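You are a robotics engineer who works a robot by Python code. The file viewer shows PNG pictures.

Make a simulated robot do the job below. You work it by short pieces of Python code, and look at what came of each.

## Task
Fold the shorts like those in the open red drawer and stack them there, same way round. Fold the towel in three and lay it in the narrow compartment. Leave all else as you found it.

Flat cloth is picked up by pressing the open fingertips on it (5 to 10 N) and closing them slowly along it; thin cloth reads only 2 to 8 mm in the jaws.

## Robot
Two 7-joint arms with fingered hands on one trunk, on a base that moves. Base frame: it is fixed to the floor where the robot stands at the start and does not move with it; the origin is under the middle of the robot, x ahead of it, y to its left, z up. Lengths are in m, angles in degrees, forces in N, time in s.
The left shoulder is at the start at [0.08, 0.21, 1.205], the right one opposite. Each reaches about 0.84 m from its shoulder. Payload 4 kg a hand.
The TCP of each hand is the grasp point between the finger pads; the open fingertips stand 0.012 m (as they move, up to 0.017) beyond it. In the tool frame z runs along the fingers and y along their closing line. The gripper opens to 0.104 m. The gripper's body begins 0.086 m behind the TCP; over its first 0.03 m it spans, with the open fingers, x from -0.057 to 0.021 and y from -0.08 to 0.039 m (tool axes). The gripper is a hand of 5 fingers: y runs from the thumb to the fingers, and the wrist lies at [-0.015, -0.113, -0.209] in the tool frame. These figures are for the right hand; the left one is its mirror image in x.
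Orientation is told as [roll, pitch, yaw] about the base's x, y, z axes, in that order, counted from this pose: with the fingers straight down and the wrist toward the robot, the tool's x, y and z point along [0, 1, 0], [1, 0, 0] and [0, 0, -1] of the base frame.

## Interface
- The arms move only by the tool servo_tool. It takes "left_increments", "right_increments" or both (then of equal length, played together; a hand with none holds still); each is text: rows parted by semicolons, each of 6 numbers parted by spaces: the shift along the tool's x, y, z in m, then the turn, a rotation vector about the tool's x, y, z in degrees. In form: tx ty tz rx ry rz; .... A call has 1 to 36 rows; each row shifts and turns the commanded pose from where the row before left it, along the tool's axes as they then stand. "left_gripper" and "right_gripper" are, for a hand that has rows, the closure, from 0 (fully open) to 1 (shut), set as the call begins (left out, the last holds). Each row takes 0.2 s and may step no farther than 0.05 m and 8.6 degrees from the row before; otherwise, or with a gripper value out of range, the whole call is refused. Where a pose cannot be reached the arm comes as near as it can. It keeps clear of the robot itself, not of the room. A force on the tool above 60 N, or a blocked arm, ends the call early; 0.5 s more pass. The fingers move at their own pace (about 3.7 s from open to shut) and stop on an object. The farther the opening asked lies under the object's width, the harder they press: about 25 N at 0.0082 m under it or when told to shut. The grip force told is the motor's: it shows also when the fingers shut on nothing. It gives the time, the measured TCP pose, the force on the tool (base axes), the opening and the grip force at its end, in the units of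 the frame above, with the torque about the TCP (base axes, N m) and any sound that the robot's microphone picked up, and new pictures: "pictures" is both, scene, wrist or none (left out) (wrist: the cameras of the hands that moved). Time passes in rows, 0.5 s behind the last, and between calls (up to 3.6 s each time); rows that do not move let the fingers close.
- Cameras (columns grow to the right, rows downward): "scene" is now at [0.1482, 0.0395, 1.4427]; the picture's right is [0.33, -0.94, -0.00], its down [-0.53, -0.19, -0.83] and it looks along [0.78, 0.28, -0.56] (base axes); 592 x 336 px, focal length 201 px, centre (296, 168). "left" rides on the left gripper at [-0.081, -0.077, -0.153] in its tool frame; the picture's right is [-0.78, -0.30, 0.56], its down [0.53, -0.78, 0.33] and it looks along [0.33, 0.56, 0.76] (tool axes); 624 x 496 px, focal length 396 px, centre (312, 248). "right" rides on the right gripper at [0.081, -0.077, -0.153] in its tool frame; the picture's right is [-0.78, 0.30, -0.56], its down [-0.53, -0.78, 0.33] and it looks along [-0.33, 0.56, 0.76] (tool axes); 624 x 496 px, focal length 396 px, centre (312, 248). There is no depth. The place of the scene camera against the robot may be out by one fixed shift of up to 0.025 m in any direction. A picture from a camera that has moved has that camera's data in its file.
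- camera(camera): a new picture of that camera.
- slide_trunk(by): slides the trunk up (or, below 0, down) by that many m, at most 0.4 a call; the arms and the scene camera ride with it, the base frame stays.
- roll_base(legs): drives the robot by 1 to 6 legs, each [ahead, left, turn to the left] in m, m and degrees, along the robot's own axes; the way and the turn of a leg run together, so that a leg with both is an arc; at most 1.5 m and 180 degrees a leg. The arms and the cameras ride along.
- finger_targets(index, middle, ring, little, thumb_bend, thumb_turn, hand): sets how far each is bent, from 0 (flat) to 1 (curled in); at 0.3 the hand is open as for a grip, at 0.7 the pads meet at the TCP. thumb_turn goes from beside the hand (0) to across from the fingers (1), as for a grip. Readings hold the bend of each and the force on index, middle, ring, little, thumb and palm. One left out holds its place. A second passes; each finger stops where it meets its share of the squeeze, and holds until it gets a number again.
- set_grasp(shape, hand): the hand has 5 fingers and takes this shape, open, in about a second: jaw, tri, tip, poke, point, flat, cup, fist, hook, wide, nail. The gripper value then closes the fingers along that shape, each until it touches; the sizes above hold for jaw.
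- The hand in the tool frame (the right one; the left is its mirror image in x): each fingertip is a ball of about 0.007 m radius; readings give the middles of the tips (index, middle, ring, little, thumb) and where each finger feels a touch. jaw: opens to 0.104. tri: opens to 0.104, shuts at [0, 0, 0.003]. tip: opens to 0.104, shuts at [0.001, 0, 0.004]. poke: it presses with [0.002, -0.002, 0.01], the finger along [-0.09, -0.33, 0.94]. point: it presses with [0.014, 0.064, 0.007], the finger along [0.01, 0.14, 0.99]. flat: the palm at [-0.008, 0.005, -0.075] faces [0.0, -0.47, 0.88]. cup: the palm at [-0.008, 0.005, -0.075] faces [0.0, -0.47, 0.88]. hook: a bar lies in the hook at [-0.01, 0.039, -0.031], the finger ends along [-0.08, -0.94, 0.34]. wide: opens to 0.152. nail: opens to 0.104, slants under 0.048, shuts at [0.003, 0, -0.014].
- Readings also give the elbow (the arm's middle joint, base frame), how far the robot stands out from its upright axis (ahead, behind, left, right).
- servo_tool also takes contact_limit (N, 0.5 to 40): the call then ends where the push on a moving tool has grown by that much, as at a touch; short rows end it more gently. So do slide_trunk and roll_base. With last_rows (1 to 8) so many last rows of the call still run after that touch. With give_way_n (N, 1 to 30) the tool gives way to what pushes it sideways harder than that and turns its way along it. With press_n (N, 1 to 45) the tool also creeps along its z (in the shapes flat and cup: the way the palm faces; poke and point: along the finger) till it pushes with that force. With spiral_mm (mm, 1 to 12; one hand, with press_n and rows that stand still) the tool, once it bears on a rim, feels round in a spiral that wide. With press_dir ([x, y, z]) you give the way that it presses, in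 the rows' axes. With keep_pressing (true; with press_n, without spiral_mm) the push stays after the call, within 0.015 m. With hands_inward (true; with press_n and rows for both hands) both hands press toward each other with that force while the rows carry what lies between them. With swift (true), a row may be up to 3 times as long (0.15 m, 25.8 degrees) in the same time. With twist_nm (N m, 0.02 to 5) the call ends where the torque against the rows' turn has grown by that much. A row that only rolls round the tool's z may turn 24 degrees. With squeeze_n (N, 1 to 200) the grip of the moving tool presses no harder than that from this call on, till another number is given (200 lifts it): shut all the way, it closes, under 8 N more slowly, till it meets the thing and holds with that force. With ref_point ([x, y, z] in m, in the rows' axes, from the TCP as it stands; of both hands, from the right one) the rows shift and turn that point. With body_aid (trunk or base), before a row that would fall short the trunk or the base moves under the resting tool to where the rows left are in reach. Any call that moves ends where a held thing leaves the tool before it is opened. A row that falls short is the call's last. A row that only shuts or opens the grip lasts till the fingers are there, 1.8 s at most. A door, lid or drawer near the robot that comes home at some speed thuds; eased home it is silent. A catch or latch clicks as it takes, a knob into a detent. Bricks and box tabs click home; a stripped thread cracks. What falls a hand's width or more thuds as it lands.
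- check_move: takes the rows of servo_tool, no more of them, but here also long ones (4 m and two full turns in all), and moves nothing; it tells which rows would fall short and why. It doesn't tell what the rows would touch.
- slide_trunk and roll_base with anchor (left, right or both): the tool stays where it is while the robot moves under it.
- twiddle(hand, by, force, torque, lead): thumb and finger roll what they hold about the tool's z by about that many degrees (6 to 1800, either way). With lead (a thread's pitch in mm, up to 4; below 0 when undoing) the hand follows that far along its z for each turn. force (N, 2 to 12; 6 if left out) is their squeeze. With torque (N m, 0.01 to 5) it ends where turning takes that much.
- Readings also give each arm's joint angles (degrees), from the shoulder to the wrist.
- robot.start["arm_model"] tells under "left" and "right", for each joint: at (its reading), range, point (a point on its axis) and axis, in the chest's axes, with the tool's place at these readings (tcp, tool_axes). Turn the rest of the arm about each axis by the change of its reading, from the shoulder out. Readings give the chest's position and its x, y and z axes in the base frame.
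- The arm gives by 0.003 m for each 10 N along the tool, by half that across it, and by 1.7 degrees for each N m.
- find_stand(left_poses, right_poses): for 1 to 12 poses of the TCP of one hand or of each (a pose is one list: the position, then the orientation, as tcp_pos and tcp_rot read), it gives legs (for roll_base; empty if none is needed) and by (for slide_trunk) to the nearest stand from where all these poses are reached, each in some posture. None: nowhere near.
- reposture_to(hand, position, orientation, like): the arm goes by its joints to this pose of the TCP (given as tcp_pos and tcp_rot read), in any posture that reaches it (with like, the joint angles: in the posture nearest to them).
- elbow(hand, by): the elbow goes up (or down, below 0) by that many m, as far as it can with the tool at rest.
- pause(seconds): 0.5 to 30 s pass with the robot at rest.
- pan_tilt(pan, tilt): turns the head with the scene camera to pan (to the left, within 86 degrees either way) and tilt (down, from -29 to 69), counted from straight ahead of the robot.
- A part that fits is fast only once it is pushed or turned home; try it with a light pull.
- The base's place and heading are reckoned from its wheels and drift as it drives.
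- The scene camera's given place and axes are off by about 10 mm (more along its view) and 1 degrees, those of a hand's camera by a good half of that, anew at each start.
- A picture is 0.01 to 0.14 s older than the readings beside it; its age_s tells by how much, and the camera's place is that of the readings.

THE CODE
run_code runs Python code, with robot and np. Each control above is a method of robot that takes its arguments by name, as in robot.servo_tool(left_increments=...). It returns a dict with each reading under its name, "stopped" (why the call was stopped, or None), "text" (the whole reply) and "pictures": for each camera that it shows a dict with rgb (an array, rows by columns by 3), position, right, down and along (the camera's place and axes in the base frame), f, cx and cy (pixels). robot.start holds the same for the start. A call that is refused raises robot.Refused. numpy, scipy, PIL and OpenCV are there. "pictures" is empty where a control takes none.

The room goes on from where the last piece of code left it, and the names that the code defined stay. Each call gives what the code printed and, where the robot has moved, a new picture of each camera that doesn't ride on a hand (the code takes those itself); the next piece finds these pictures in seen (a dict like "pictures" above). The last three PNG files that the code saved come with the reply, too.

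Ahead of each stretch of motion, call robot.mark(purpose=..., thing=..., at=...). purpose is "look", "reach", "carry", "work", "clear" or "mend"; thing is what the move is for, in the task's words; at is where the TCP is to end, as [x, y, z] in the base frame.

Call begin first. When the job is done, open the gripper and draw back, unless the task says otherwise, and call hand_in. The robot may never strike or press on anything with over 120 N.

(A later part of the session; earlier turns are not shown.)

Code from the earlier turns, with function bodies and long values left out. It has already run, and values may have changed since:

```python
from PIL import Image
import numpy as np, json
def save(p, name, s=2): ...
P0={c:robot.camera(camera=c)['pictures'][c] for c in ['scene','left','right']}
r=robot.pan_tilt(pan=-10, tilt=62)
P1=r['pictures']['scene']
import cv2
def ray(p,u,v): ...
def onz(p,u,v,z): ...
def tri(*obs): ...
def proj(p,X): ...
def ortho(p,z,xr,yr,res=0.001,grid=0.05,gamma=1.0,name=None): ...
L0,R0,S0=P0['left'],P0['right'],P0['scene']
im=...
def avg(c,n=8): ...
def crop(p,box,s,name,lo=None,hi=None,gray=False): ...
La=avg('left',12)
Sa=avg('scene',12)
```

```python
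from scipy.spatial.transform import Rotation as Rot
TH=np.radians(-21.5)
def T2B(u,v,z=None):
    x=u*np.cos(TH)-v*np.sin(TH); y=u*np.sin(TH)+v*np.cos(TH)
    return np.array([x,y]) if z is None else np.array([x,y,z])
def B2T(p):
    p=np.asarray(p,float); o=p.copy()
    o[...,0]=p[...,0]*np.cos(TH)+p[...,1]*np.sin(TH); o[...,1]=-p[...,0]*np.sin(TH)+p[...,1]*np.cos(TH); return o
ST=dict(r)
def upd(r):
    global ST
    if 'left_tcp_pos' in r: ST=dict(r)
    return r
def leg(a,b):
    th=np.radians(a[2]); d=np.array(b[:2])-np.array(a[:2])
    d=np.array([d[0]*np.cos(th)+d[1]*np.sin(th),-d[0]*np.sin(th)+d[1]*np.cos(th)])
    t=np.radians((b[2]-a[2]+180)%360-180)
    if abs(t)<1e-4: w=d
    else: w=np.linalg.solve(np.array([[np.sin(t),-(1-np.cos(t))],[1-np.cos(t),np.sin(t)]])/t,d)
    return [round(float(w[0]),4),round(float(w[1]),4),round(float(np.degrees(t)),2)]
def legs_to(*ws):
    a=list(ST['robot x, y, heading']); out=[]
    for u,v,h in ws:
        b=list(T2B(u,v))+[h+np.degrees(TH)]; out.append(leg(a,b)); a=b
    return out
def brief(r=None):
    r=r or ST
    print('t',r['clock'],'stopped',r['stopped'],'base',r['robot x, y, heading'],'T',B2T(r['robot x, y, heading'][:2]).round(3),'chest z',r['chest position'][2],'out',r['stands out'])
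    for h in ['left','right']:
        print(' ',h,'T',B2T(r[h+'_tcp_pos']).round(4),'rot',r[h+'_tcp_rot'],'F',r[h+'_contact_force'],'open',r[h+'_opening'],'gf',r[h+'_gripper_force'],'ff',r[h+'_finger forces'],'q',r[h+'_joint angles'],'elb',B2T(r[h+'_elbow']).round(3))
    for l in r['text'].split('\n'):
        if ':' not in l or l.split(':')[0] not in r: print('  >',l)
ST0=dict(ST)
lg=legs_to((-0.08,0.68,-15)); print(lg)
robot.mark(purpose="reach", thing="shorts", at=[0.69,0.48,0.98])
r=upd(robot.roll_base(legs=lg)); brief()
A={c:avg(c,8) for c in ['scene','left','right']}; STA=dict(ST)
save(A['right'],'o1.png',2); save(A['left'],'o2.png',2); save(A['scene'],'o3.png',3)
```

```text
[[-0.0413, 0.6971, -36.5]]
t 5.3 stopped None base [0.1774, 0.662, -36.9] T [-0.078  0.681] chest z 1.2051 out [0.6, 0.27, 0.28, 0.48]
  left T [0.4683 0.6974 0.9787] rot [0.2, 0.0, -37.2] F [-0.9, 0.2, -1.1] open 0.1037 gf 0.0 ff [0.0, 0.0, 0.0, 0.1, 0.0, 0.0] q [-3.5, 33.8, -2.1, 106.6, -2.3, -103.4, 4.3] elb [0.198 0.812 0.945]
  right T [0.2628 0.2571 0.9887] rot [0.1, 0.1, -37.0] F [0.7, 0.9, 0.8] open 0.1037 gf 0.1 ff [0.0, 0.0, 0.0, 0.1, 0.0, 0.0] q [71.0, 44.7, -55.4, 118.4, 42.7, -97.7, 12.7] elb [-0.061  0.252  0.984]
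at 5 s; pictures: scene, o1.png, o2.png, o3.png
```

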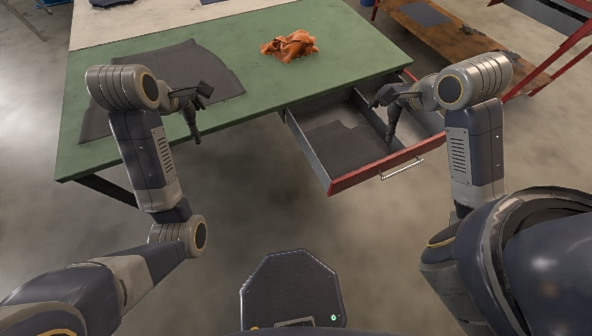

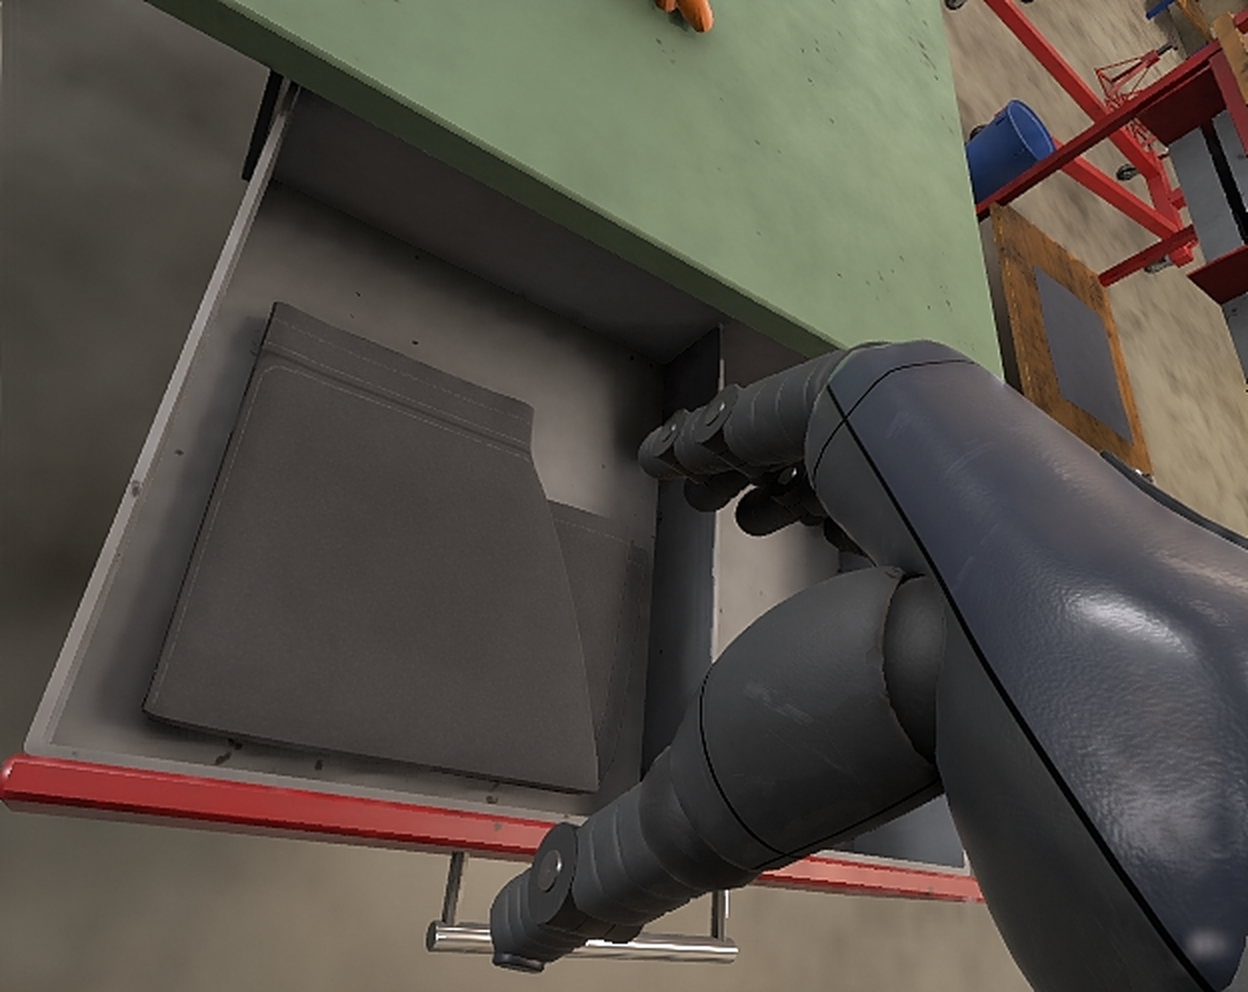

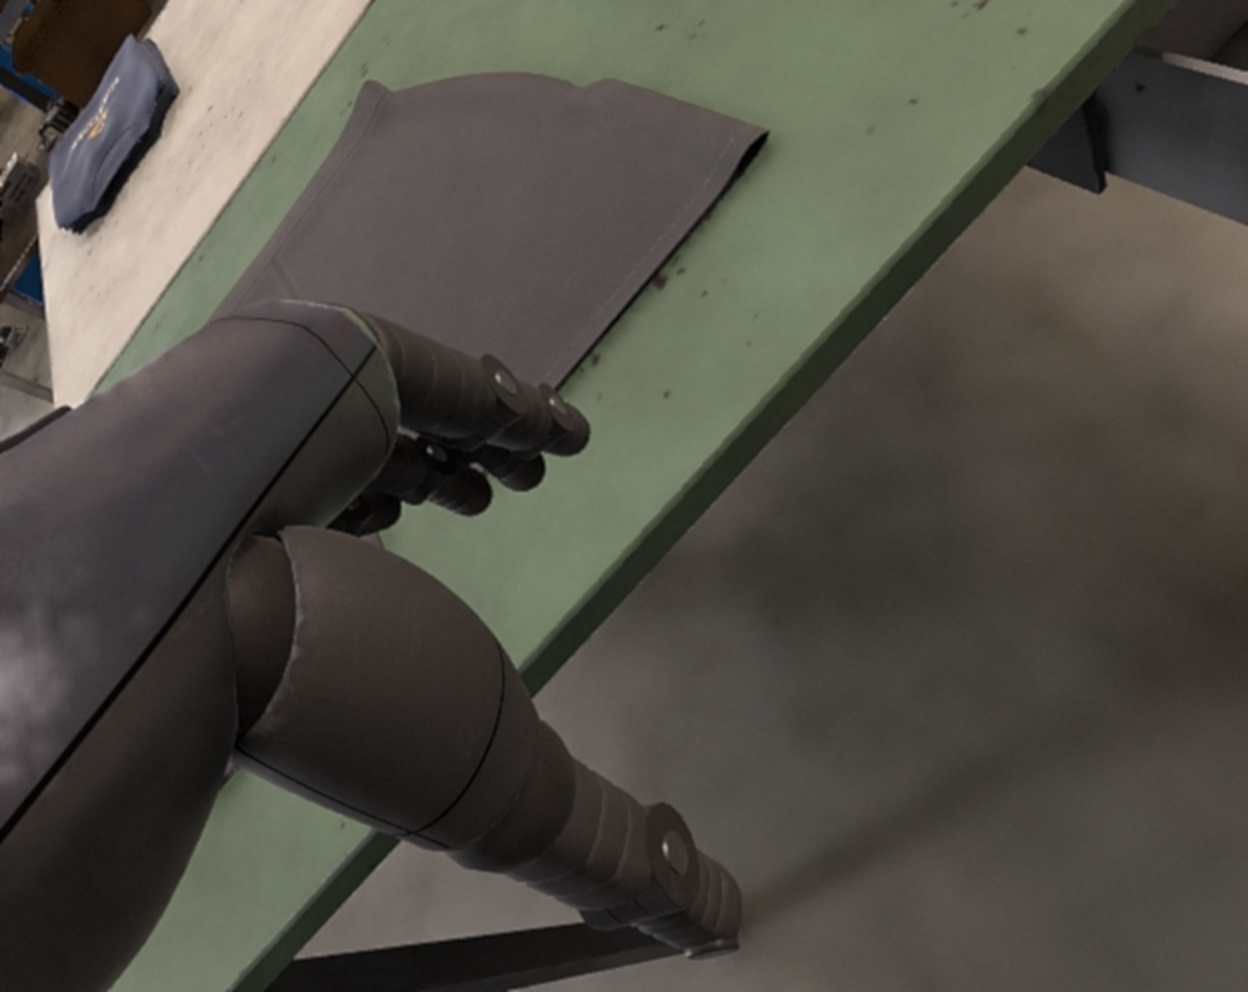

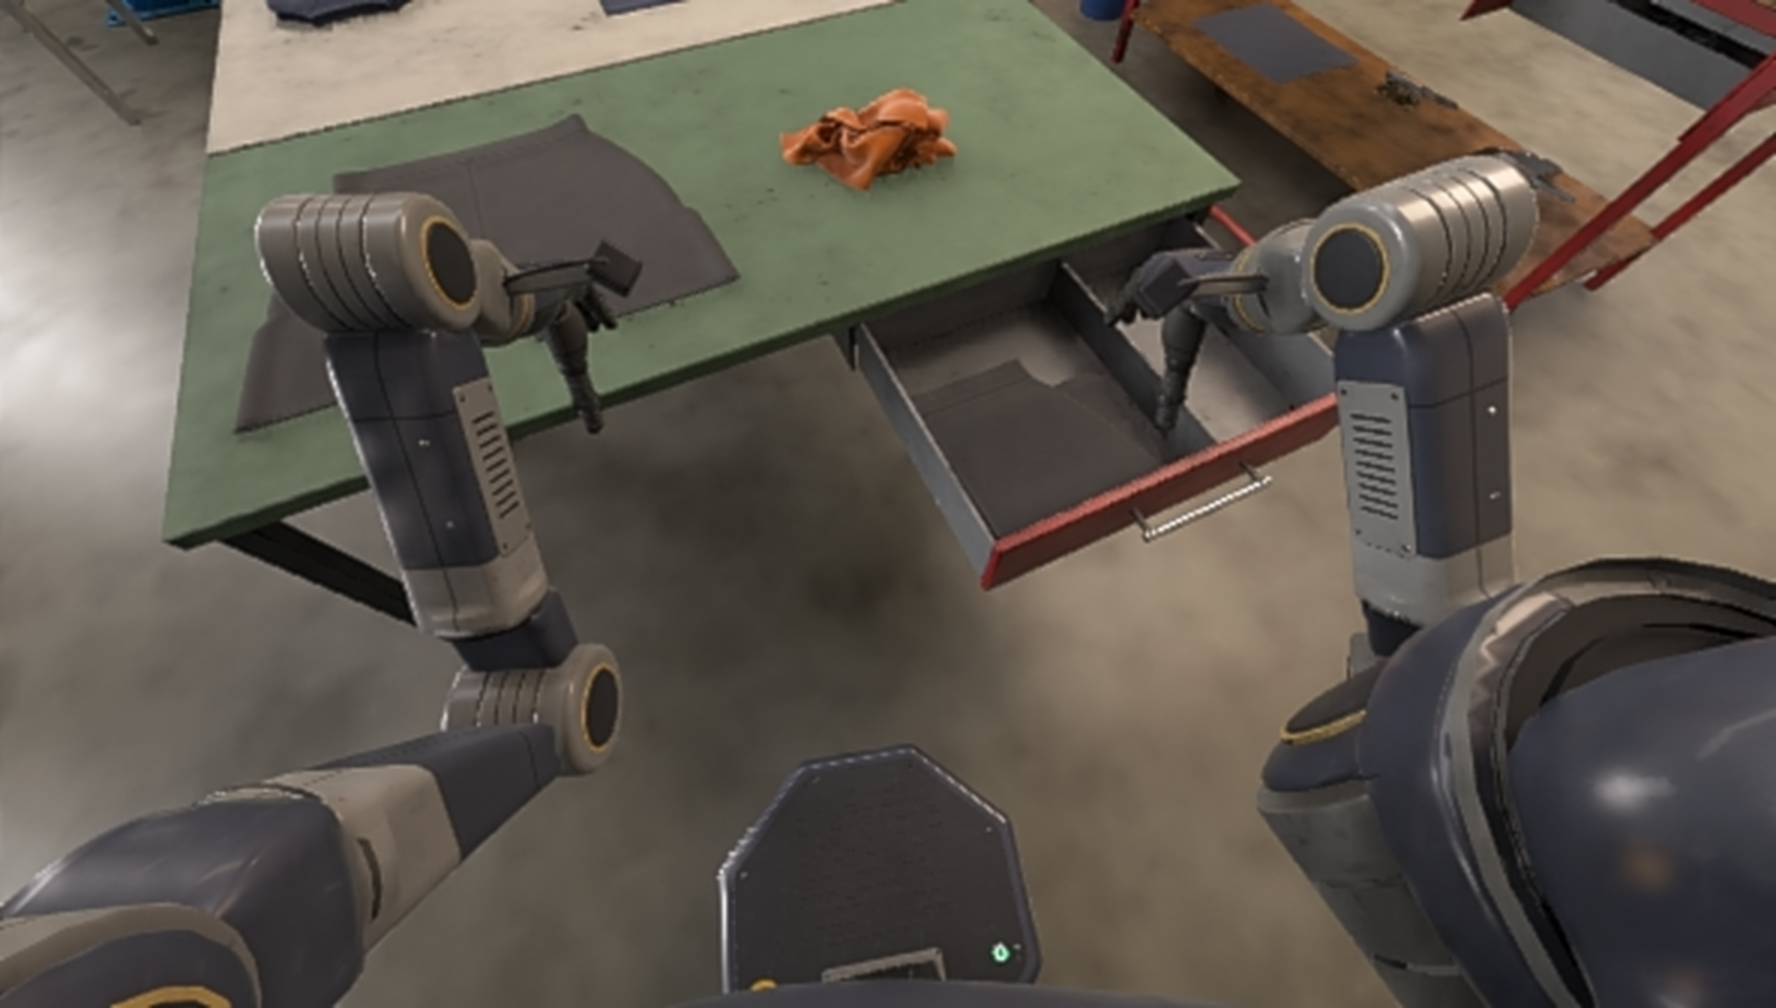

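```python
from scipy.optimize import least_squares
R00=np.array([[0,1,0],[1,0,0],[0,0,-1.]]).T
def rpy2R(rpy): return Rot.from_euler('xyz',rpy,degrees=True).as_matrix()@R00
def R2rpy(R): return Rot.from_matrix(R@R00.T).as_euler('xyz',degrees=True)
def toolpt(st,h,p): return np.array(st[h+'_tcp_pos'])+rpy2R(st[h+'_tcp_rot'])@np.array(p)
IM={'S0':(S0,'scene',3,0),'P1':(P1,'scene',3,0),'AS':(A['scene'],'scene',3,1),'L0':(L0,'left',2,0),'R0':(R0,'right',2,0),'AL':(A['left'],'left',2,1),'AR':(A['right'],'right',2,1)}
F={'hemR':dict(L0=(547,262),S0=(923,576),AL=(769,131),AS=(739,277)),
'hemL':dict(S0=(699,455),P1=(240,206),AS=(235,432)),
'waistR':dict(S0=(1009,444),P1=(666,68),AL=(368,80),AS=(577,114)),
'waistL':dict(L0=(237,107),S0=(884,401),P1=(474,50),AS=(335,173)),
'notch':dict(L0=(527,84),S0=(975,520),P1=(661,183),AL=(578,87),AS=(686,208)),
'crotch':dict(L0=(303,234),S0=(858,470),P1=(492,158)),
'tNL':dict(S0=(631,469),P1=(145,257),AS=(163,540)),
'tNR':dict(P1=(1199,424),AS=(1241,183)),
'tFL':dict(L0=(188,97),S0=(872,368),P1=(437,4),AS=(207,154)),
'tFR':dict(R0=(1029,277),S0=(1561,596),P1=(1184,85)),
'sWL':dict(L0=(926,538),S0=(932,780),P1=(724,451),AR=(275,303)),
'sWR':dict(S0=(1058,879),P1=(853,475),AR=(533,407),AS=(1018,360)),
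'sFR':dict(P1=(873,671),AR=(598,791)),
'sFL':dict(P1=(657,621),AR=(143,710)),
'sp1':dict(L0=(1107,464),AR=(415,342)),
'sp2':dict(L0=(929,744),AR=(179,452)),
'wallsp':dict(L0=(868,887),AR=(135,488)),
'divT':dict(R0=(325,410),P1=(962,415),AR=(721,326),AS=(1061,262)),
'divB':dict(AR=(665,364),AS=(1048,298)),
'redL':dict(P1=(581,624),AR=(10,757),AS=(993,543)),
'hanL':dict(P1=(752,715),AR=(430,936),AS=(1145,537)),
'hanR':dict(P1=(929,753),AR=(737,952),AS=(1270,480)),
'tsp1':dict(L0=(812,203),AL=(1021,31)),
'tsp2':dict(L0=(693,267),AL=(913,101)),
'flR':dict(R0=(527,695),P1=(1103,455)),
}
K=[('P1',toolpt(ST0,'left',ST0['left_fingertips'][4]),(591,418)),('P1',toolpt(ST0,'right',ST0['right_fingertips'][4]),(1161,416)),
('P1',toolpt(ST0,'right',ST0['right_fingertips'][0]),(1107,313)),('S0',toolpt(ST0,'left',ST0['left_fingertips'][4]),(848,722)),
('S0',toolpt(ST0,'right',ST0['right_fingertips'][0]),(1464,863)),
('L0',toolpt(ST0,'left',ST0['left_fingertips'][0]),(565,430)),('R0',toolpt(ST0,'right',ST0['right_fingertips'][0]),(664,455)),
('L0',toolpt(ST0,'left',ST0['left_fingertips'][1]),(521,467)),('R0',toolpt(ST0,'right',ST0['right_fingertips'][1]),(708,488))]
def fixcam(p,c6):
    M=np.stack([p['right'],p['down'],p['along']],1); q=dict(p)
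    q['position']=np.array(p['position'])+M@c6[:3]
    M2=M@Rot.from_rotvec(c6[3:6]).as_matrix(); q['right'],q['down'],q['along']=M2.T
    return q
def movecam(p,b,c):
    Rz=Rot.from_rotvec([0,0,b[2]]).as_matrix(); q=dict(p); c=np.array([c[0],c[1],0])
    q['position']=Rz@(p['position']-c)+c+np.array([b[0],b[1],0])
    for k in ['right','down','along']: q[k]=Rz@p[k]
    return q
names=list(F); ci={'scene':0,'left':1,'right':2}
def cams(x):
    o={}
    for k,(p,c,s,st) in IM.items():
        q=fixcam(p,x[6*ci[c]:6*ci[c]+6])
        if c=='scene':
            hd=np.radians(STA['robot x, y, heading'][2]) if st else 0
            q['position']=q['position']+Rot.from_rotvec([0,0,hd]).apply(x[21:24])
        if st: q=movecam(q,x[18:21],STA['robot x, y, heading'])
        o[k]=q
    return o
def res(x):
    C=cams(x); X=x[24:].reshape(-1,3); e=[]
    for n,P in zip(names,X):
        for k,uv in F[n].items(): e+=list((proj(C[k],P)[0]-np.array(uv)/IM[k][2])/1.0)
    for k,P,uv in K: e+=list((proj(C[k],P)[0]-np.array(uv)/IM[k][2])/(1.0 if IM[k][1]=='scene' else 2.5))
    e+=list(x[:3]/0.008)+list(x[3:6]/0.015)
    for i in (6,12): e+=list(x[i:i+3]/0.005)+list(x[i+3:i+6]/0.009)
    e+=list(x[18:21]/np.array([0.01,0.01,0.015]))+list(x[21:24]/0.012)
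    zt=[X[names.index(n),2] for n in ['tNL','tNR','tFL','tFR','tsp1','tsp2']]
    e+=list((np.array(zt)-np.mean(zt))/0.002)
    return np.array(e)
X0=np.array([tri(*[(IM[k][0],uv[0]/IM[k][2],uv[1]/IM[k][2]) for k,uv in F[n].items()])[0] for n in names])
sol=least_squares(res,np.r_[np.zeros(24),X0.ravel()],loss='soft_l1'); xs=sol.x
print('rms',np.sqrt(np.mean(sol.fun**2)),np.abs(sol.fun).max()); print(xs[:24].round(4))
XP=dict(zip(names,xs[24:].reshape(-1,3)))
for n in names: print(n,B2T(XP[n]).round(3))
CC=cams(xs)
```

```text
rms 2.114278710615437 23.648489274296935
[ 0.001  -0.0031 -0.0044 -0.006   0.0043 -0.0117 -0.0018  0.0042  0.0077
  0.0011  0.0259  0.0078  0.0002 -0.0069  0.     -0.0253 -0.0041  0.0022
 -0.007  -0.0174  0.0237  0.0058 -0.017   0.0039]
hemR [0.731 0.511 0.802]
hemL [0.737 1.155 0.78 ]
waistR [1.212 0.647 0.798]
waistL [1.226 1.035 0.781]
notch [0.923 0.544 0.794]
crotch [0.955 0.866 0.762]
tNL [0.634 1.253 0.749]
tNR [ 0.664 -0.301  0.749]
tFL [1.424 1.259 0.749]
tFR [ 1.471 -0.297  0.748]
sWL [0.544 0.334 0.654]
sWR [0.542 0.144 0.659]
sFR [0.276 0.057 0.671]
sFL [0.277 0.328 0.679]
sp1 [0.578 0.234 0.624]
sp2 [0.429 0.355 0.637]
wallsp [0.362 0.364 0.75 ]
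divT [0.645 0.01  0.713]
divB [0.646 0.021 0.649]
redL [0.244 0.367 0.762]
hanL [0.191 0.172 0.713]
hanR [ 0.193 -0.022  0.722]
tsp1 [0.72  0.351 0.747]
tsp2 [0.722 0.432 0.747]
flR [ 0.649 -0.206  0.663]
at 5 s; pictures: none, as the robot has not moved
```

```python
def runBA():
    global names,xs,XP,CC,sol
    names=list(F)
    X0=np.array([tri(*[(IM[k][0],uv[0]/IM[k][2],uv[1]/IM[k][2]) for k,uv in F[n].items()])[0] for n in names])
    sol=least_squares(res,np.r_[np.zeros(24),X0.ravel()],loss='soft_l1'); xs=sol.x
    print('rms',np.sqrt(np.mean(sol.fun**2)),np.abs(sol.fun).max()); print(xs[:24].round(4))
    XP=dict(zip(names,xs[24:].reshape(-1,3))); CC=cams(xs)
    for n in names: print(n,B2T(XP[n]).round(3),{k:(proj(CC[k],XP[n])[0]-np.array(uv)/IM[k][2]).round(1).tolist() for k,uv in F[n].items()})
    for k,P,uv in K: print(k,(proj(CC[k],P)[0]-np.array(uv)/IM[k][2]).round(1))
F.pop('tsp1');F.pop('tsp2')
def res(x):
    C=cams(x); X=x[24:].reshape(-1,3); e=[]
    for n,P in zip(names,X):
        for k,uv in F[n].items(): e+=list((proj(C[k],P)[0]-np.array(uv)/IM[k][2])/1.0)
    for k,P,uv in K: e+=list((proj(C[k],P)[0]-np.array(uv)/IM[k][2])/(1.0 if IM[k][1]=='scene' else 2.5))
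    e+=list(x[:3]/0.008)+list(x[3:6]/0.015)
    for i in (6,12): e+=list(x[i:i+3]/0.005)+list(x[i+3:i+6]/0.009)
    e+=list(x[18:21]/np.array([0.01,0.01,0.015]))+list(x[21:24]/0.012)
    zt=[X[names.index(n),2] for n in ['tNL','tNR','tFL','tFR']]
    e+=list((np.array(zt)-np.mean(zt))/0.002)
    return np.array(e)
runBA()
```

```text
rms 0.6607375554099969 4.699641491659207
[ 0.0018  0.0004 -0.0066  0.006  -0.0023 -0.0134  0.0043  0.0042  0.0021
 -0.0015  0.0004  0.0175 -0.0009 -0.0022  0.0012 -0.0033  0.002  -0.0006
 -0.0034 -0.0079  0.0101  0.0028 -0.0196  0.0023]
hemR [0.727 0.514 0.808] {'L0': [-0.3, -0.4], 'S0': [-0.1, 0.8], 'AL': [0.2, 0.3], 'AS': [0.1, -0.4]}
hemL [0.726 1.145 0.801] {'S0': [-0.7, -0.3], 'P1': [0.3, 0.2], 'AS': [-0.0, -0.2]}
waistR [1.196 0.644 0.818] {'S0': [0.3, 0.3], 'P1': [-0.1, 0.9], 'AL': [-0.4, 0.0], 'AS': [0.3, -0.2]}
waistL [1.204 1.022 0.808] {'L0': [-0.3, 0.2], 'S0': [0.1, -0.3], 'P1': [1.0, -0.1], 'AS': [-0.0, 0.1]}
notch [0.918 0.545 0.803] {'L0': [-0.1, -0.5], 'S0': [-0.3, 0.8], 'P1': [-0.3, -0.4], 'AL': [1.0, 0.4], 'AS': [-1.3, -1.4]}
crotch [0.935 0.853 0.788] {'L0': [-0.1, 0.2], 'S0': [0.7, -0.4], 'P1': [0.0, 0.2]}
tNL [0.605 1.215 0.793] {'S0': [-0.3, -0.7], 'P1': [-0.1, 0.1], 'AS': [0.2, -0.2]}
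tNR [ 0.626 -0.276  0.794] {'P1': [0.4, 1.0], 'AS': [-2.2, -0.2]}
tFL [1.374 1.223 0.793] {'L0': [0.3, -0.2], 'S0': [-0.1, -0.0], 'P1': [-0.5, 0.1], 'AS': [0.0, 0.1]}
tFR [ 1.395 -0.268  0.793] {'R0': [0.2, -0.5], 'S0': [0.3, 0.2], 'P1': [0.0, 0.9]}
sWL [0.537 0.337 0.668] {'L0': [0.1, 0.2], 'S0': [0.3, -0.2], 'P1': [0.2, 0.4], 'AR': [-0.1, -0.3]}
sWR [0.541 0.146 0.664] {'S0': [0.0, -1.0], 'P1': [0.2, 0.3], 'AR': [0.0, 0.6], 'AS': [-0.7, -0.8]}
sFR [0.277 0.059 0.668] {'P1': [-0.2, 0.6], 'AR': [0.1, -0.2]}
sFL [0.278 0.33  0.677] {'P1': [-0.2, 0.5], 'AR': [0.0, -0.1]}
sp1 [0.567 0.24  0.647] {'L0': [-0.1, -0.0], 'AR': [0.1, 0.1]}
sp2 [0.425 0.357 0.652] {'L0': [0.1, 0.0], 'AR': [-0.1, -0.1]}
wallsp [0.359 0.366 0.754] {'L0': [-0.2, -0.1], 'AR': [0.1, 0.2]}
divT [0.647 0.011 0.719] {'R0': [0.2, -0.7], 'P1': [0.7, -1.6], 'AR': [-0.2, 4.7], 'AS': [0.3, 0.4]}
divB [0.628 0.037 0.676] {'AR': [-0.1, 0.2], 'AS': [-0.0, -0.7]}
redL [0.243 0.37  0.759] {'P1': [1.0, -0.4], 'AR': [-0.2, 0.2], 'AS': [-0.2, -1.0]}
hanL [0.19  0.173 0.706] {'P1': [-0.2, 2.0], 'AR': [0.1, -0.0], 'AS': [-0.9, -0.9]}
hanR [ 0.192 -0.022  0.717] {'P1': [-0.1, 2.1], 'AR': [0.0, -0.0], 'AS': [-0.9, -1.7]}
flR [ 0.662 -0.206  0.651] {'R0': [-0.2, -0.2], 'P1': [1.1, 0.2]}
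P1 [-0.1 -0. ]
P1 [ 0.1 -0.6]
P1 [0.2 0.8]
S0 [ 0.4 -0. ]
S0 [-0.   0.6]
L0 [-0.5  0.8]
R0 [-0.1 -0. ]
L0 [ 1.1 -0.6]
R0 [-0.3 -1.1]
at 5 s; pictures: none, as the robot has not moved
```

```python
CAL={'scene':xs[0:6].copy(),'left':xs[6:12].copy(),'right':xs[12:18].copy(),'sh':xs[21:24].copy()}
def toT(p):
    q=dict(p)
    for k in ['position','right','down','along']: q[k]=B2T(p[k])
    return q
def cam(c,n=4,p=None):
    p=p or avg(c,n); q=fixcam(p,CAL[c])
    if c=='scene': q['position']=q['position']+Rot.from_rotvec([0,0,np.radians(ST['robot x, y, heading'][2])]).apply(CAL['sh'])
    return toT(q)
CT={k:toT(v) for k,v in CC.items()}
ortho(CT['AR'],0.668,(0.15,0.72),(-0.15,0.45),res=0.0005,grid=0.05,gamma=0.6,name='o1.png')
ortho(CT['S0'],0.80,(0.55,1.45),(-0.3,1.3),res=0.001,grid=0.05,gamma=0.8,name='o2.png')
ortho(CT['P1'],0.76,(0.15,0.72),(-0.3,0.45),res=0.0006,grid=0.05,gamma=0.7,name='o3.png')
```

```text
at 5 s; pictures: o1.png, o2.png, o3.png
```

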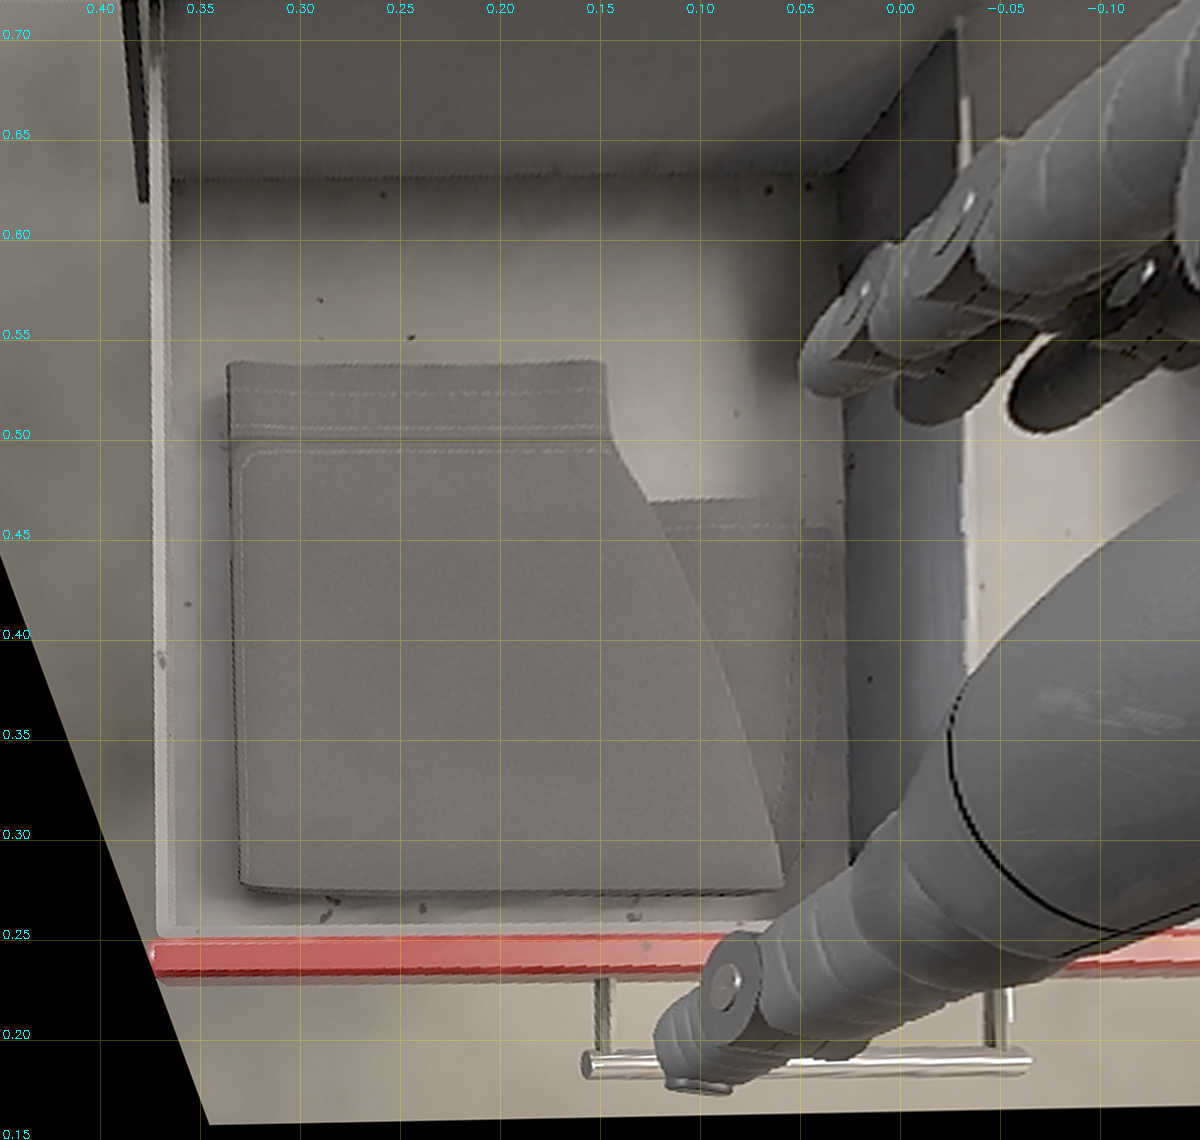

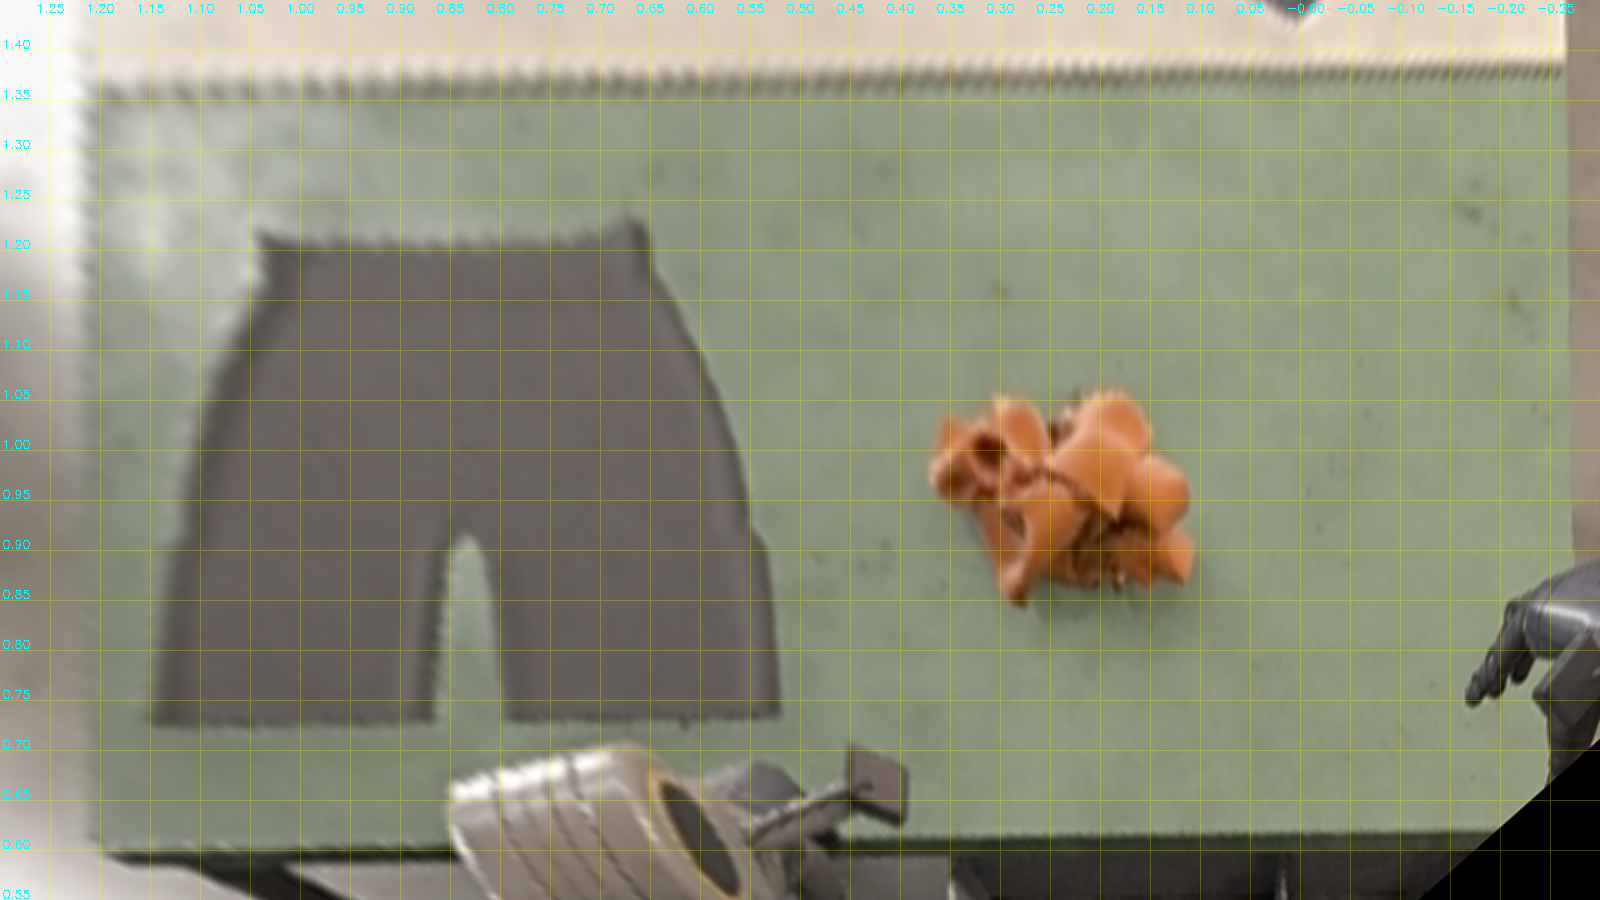

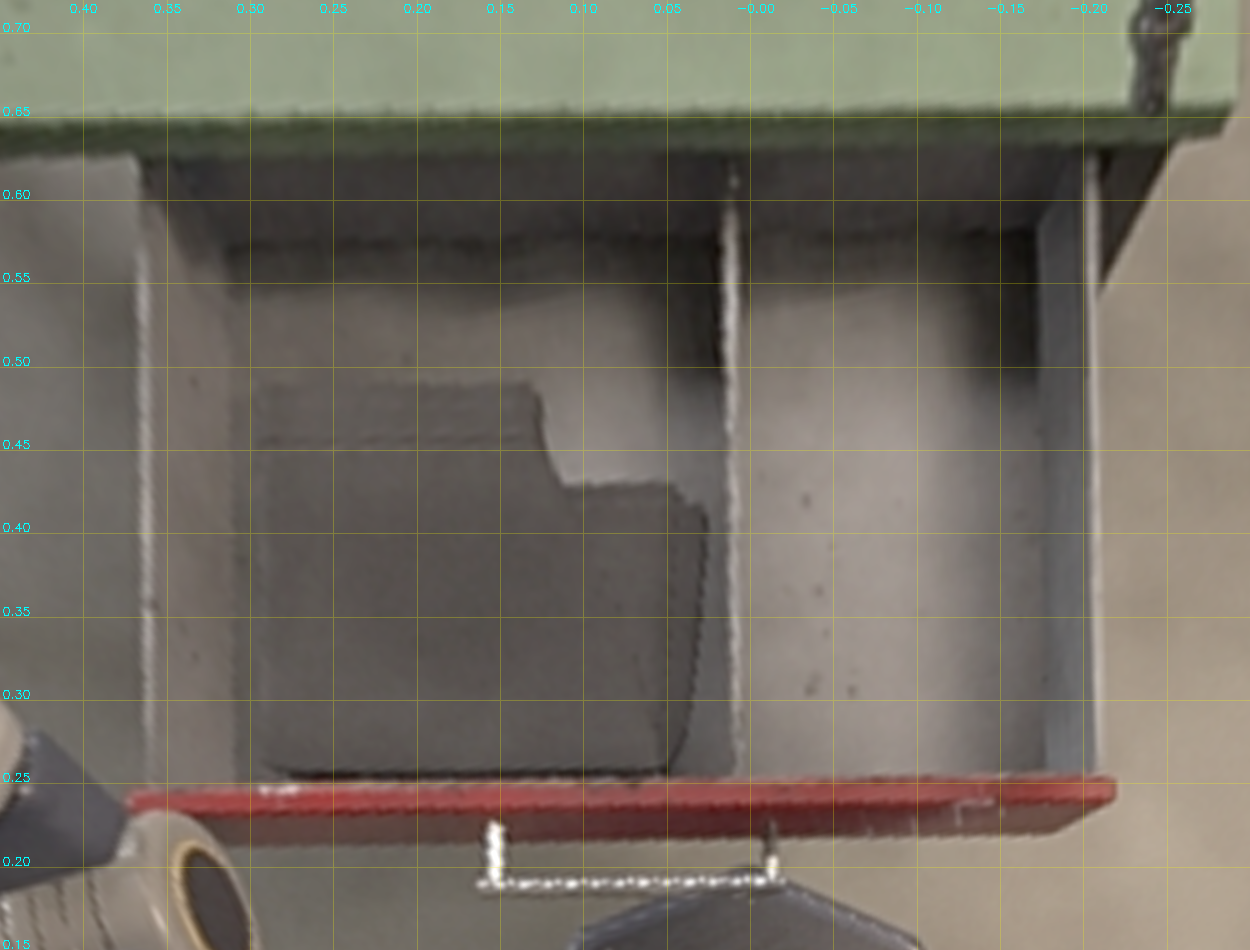

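```python
lg=legs_to((0.28,1.60,-60),(0.96,1.58,-90)); print(lg)
robot.mark(purpose="reach", thing="shorts", at=list(T2B(1.12,1.06,0.98)))
r=upd(robot.roll_base(legs=lg)); brief()
B={c:cam(c,6) for c in ['scene','left','right']}
save(B['scene'],'o3.png',3); save(B['right'],'o1.png',2); save(B['left'],'o2.png',2)
```

```text
[[-0.2863, 0.9701, -44.6], [0.1976, 0.6592, -30.0]]
t 13.7 stopped None base [1.4722, 1.1143, -113.4] T [0.961 1.576] chest z 1.2051 out [0.6, 0.27, 0.28, 0.48]
  left T [1.1128 1.0482 0.9782] rot [0.0, 0.0, -113.4] F [0.1, -0.3, -0.9] open 0.1037 gf 0.0 ff [0.0, 0.0, 0.1, 0.1, 0.0, 0.0] q [-3.5, 33.8, -2.1, 106.7, -2.3, -103.4, 4.3] elb [1.157 1.338 0.945]
  right T [0.6363 1.1432 0.9896] rot [0.0, 0.1, -113.3] F [1.5, 0.4, 0.3] open 0.1037 gf 0.1 ff [0.0, 0.1, 0.1, 0.1, 0.1, 0.1] q [71.0, 44.7, -55.4, 118.5, 42.7, -97.7, 12.7] elb [0.552 1.456 0.984]
at 14 s; pictures: scene, o3.png, o1.png, o2.png
```

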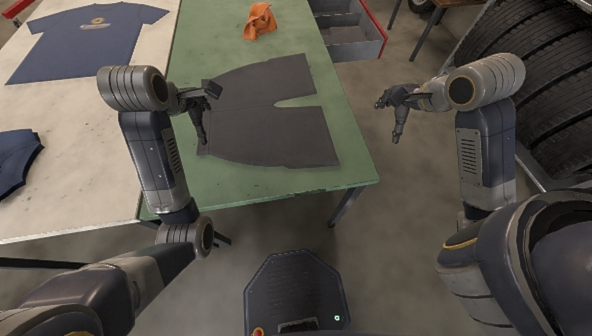

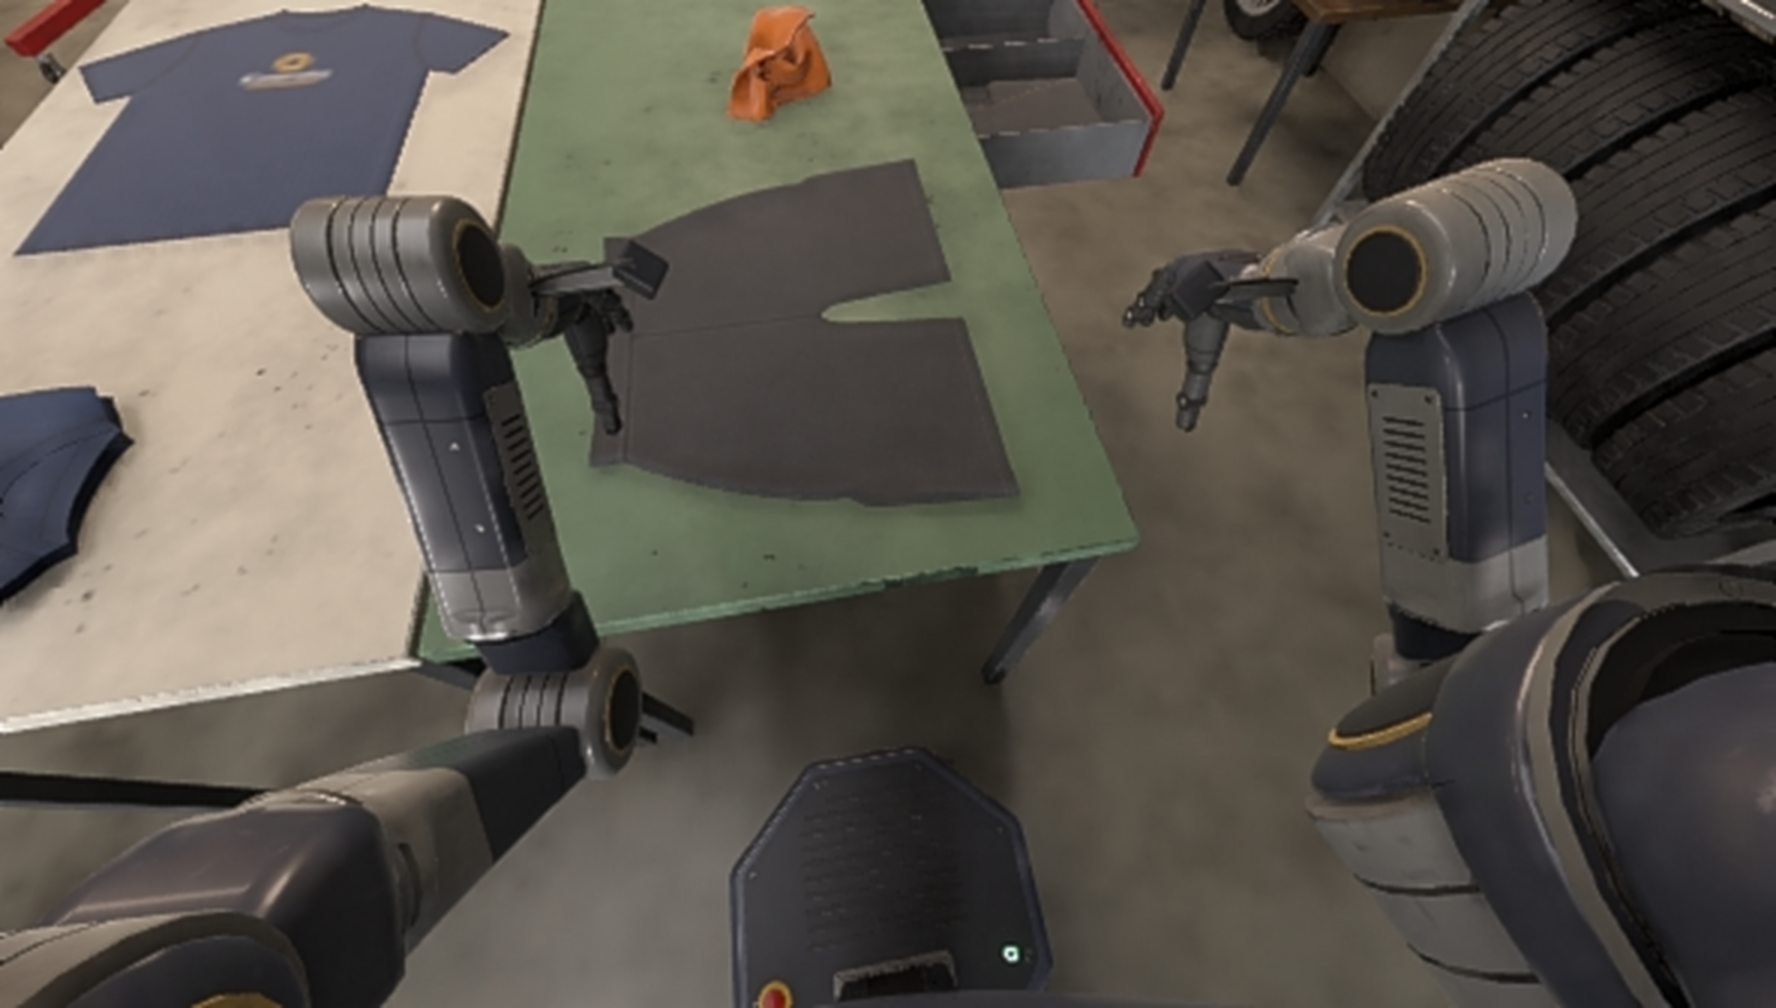

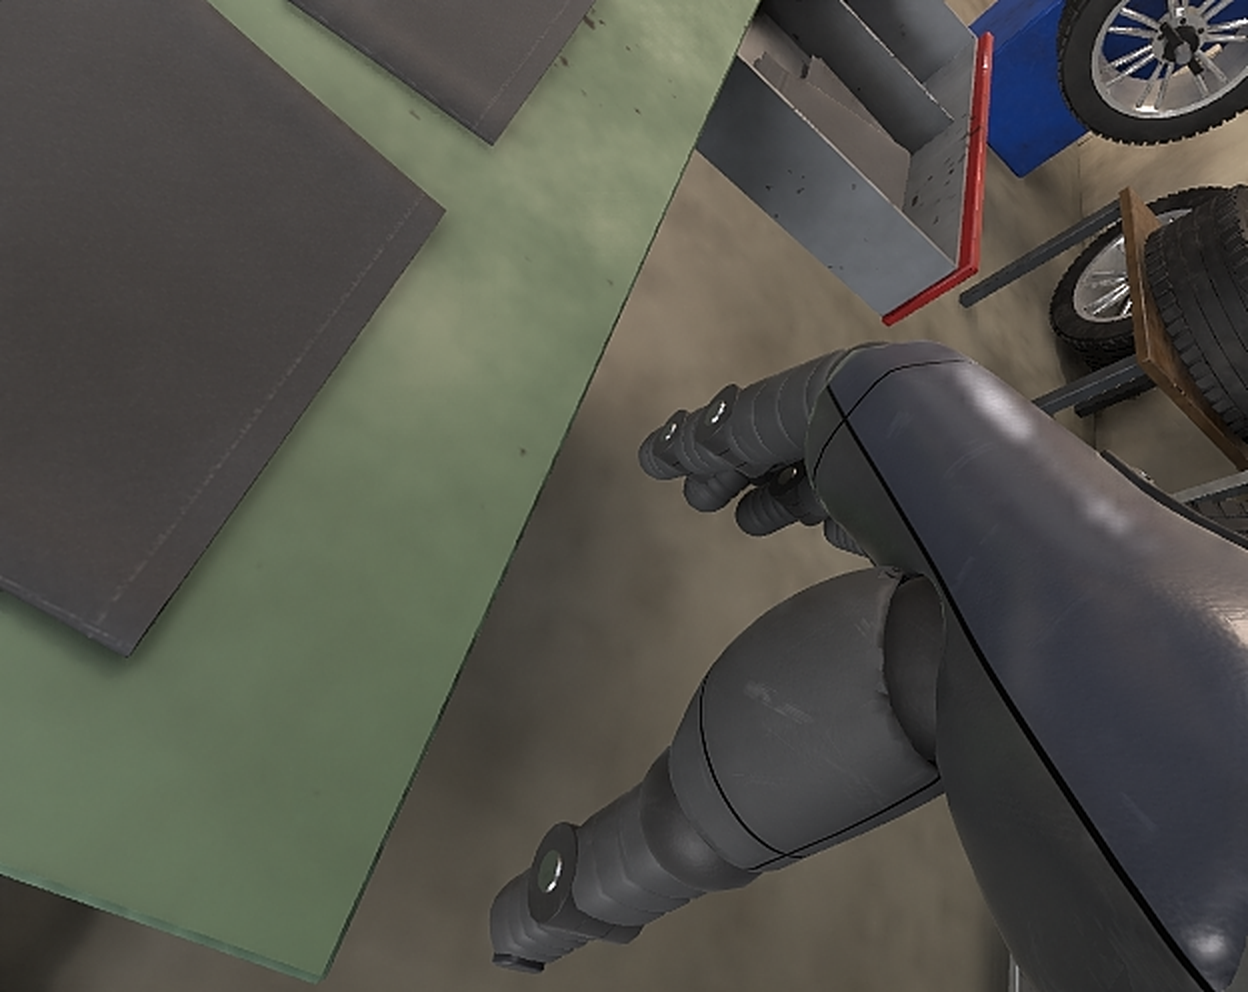

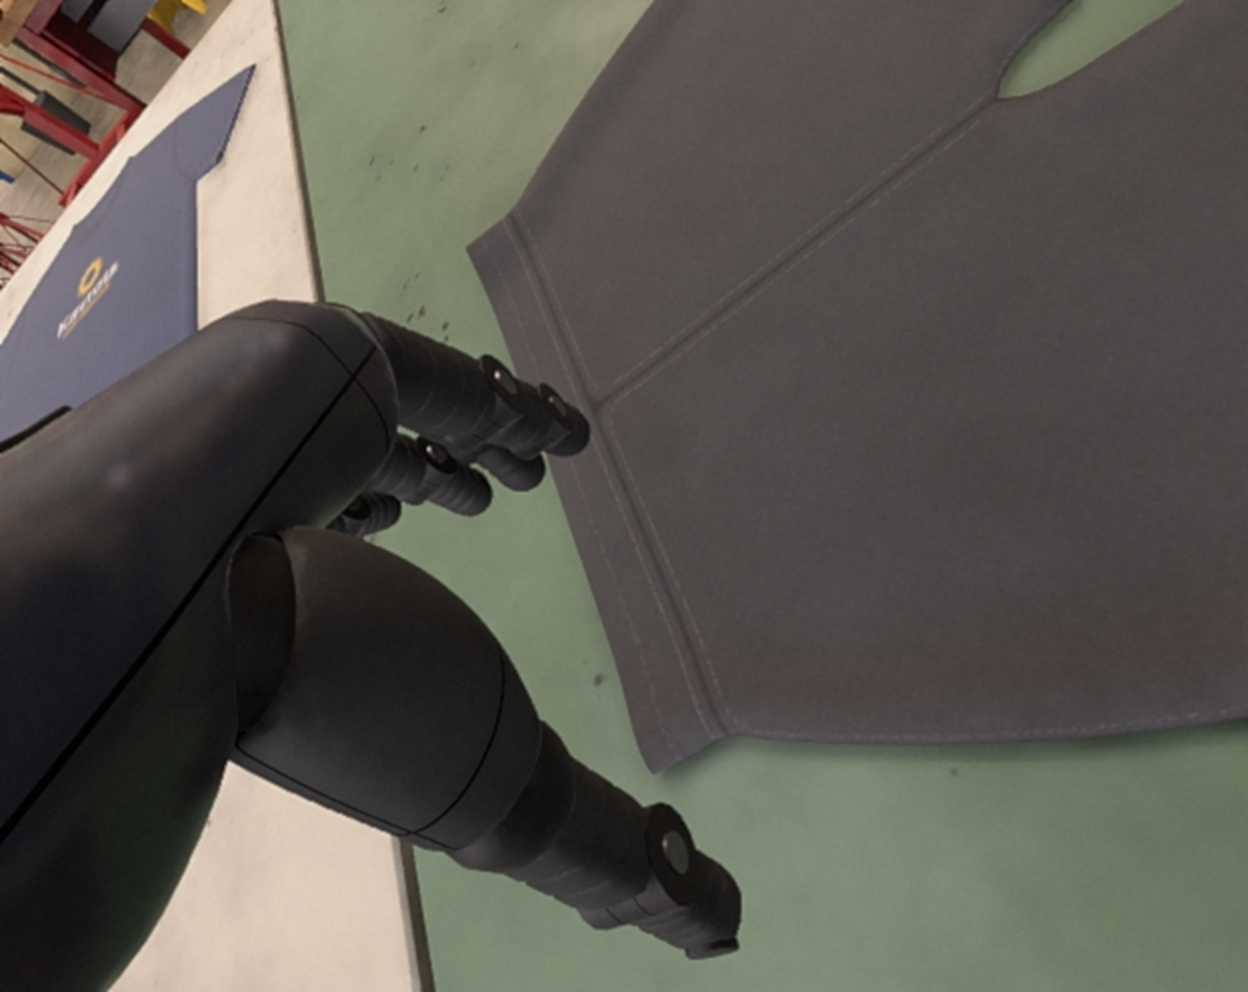

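```python
print(ST['head pan, tilt'])
BS,BL,BR=B['scene'],B['left'],B['right']
print('hemL',tri((BS,1019/3,494/3),(BR,127/2,657/2)))
print('hemLin',tri((BS,963/3,318/3),(BR,446/2,210/2)))
print('hemRin',tri((BS,949/3,281/3),(BR,493/2,145/2)))
print('waistL',tri((BS,589/3,466/3),(BL,654/2,773/2)))
print('waistR',tri((BS,604/3,238/3),(BL,467/2,248/2)))
print('crotch',tri((BS,821/3,316/3),(BL,997/2,98/2)))
print('corner',tri((BS,1138/3,541/3),(BR,321/2,978/2)))
print('rack', onz(BS,1546/3,464/3,0.1),onz(BS,1638/3,575/3,0.1),onz(BS,1546/3,464/3,0.0),onz(BS,1310/3,228/3,0.0),'leg',onz(BS,990/3,682/3,0),onz(BS,690/3,730/3,0),'bench leg',onz(BS,1234/3,183/3,0))
a=ortho(BS,0.802,(0.55,1.42),(0.4,1.3),res=0.001,grid=0.05,gamma=0.8,name='o1.png')
b=ortho(BL,0.802,(0.55,1.42),(0.4,1.3),res=0.001,grid=0.05,gamma=0.8,name='o2.png')
c=ortho(BR,0.802,(0.55,1.42),(0.4,1.3),res=0.001,grid=0.05,gamma=0.8,name='o3.png')
```

```text
[-10.0, 61.9]
hemL (array([0.7257, 1.1646, 0.8244]), [0.0092, 0.0092])
hemLin (array([0.7249, 0.9308, 0.8538]), [0.0032, 0.0032])
hemRin (array([0.7232, 0.8564, 0.8425]), [0.0005, 0.0005])
waistL (array([1.1963, 1.032 , 0.8096]), [0.0079, 0.0079])
waistR (array([1.1474, 0.7688, 0.8977]), [0.0053, 0.0053])
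crotch (array([0.8911, 0.7901, 0.7486]), [0.0009, 0.0009])
corner (array([0.6029, 1.2325, 0.7861]), [0.0098, 0.0098])
rack [-0.88695087  0.97910803  0.1       ] [-0.88527218  1.2868772   0.1       ] [-1.02644731  0.94208486  0.        ] [-0.89158324 -0.07632516  0.        ] leg [0.63380422 1.21777863 0.        ] [1.3058808  1.19197208 0.        ] bench leg [-0.7434277  -0.35917231  0.        ]
at 14 s; pictures: o1.png, o2.png, o3.png
```

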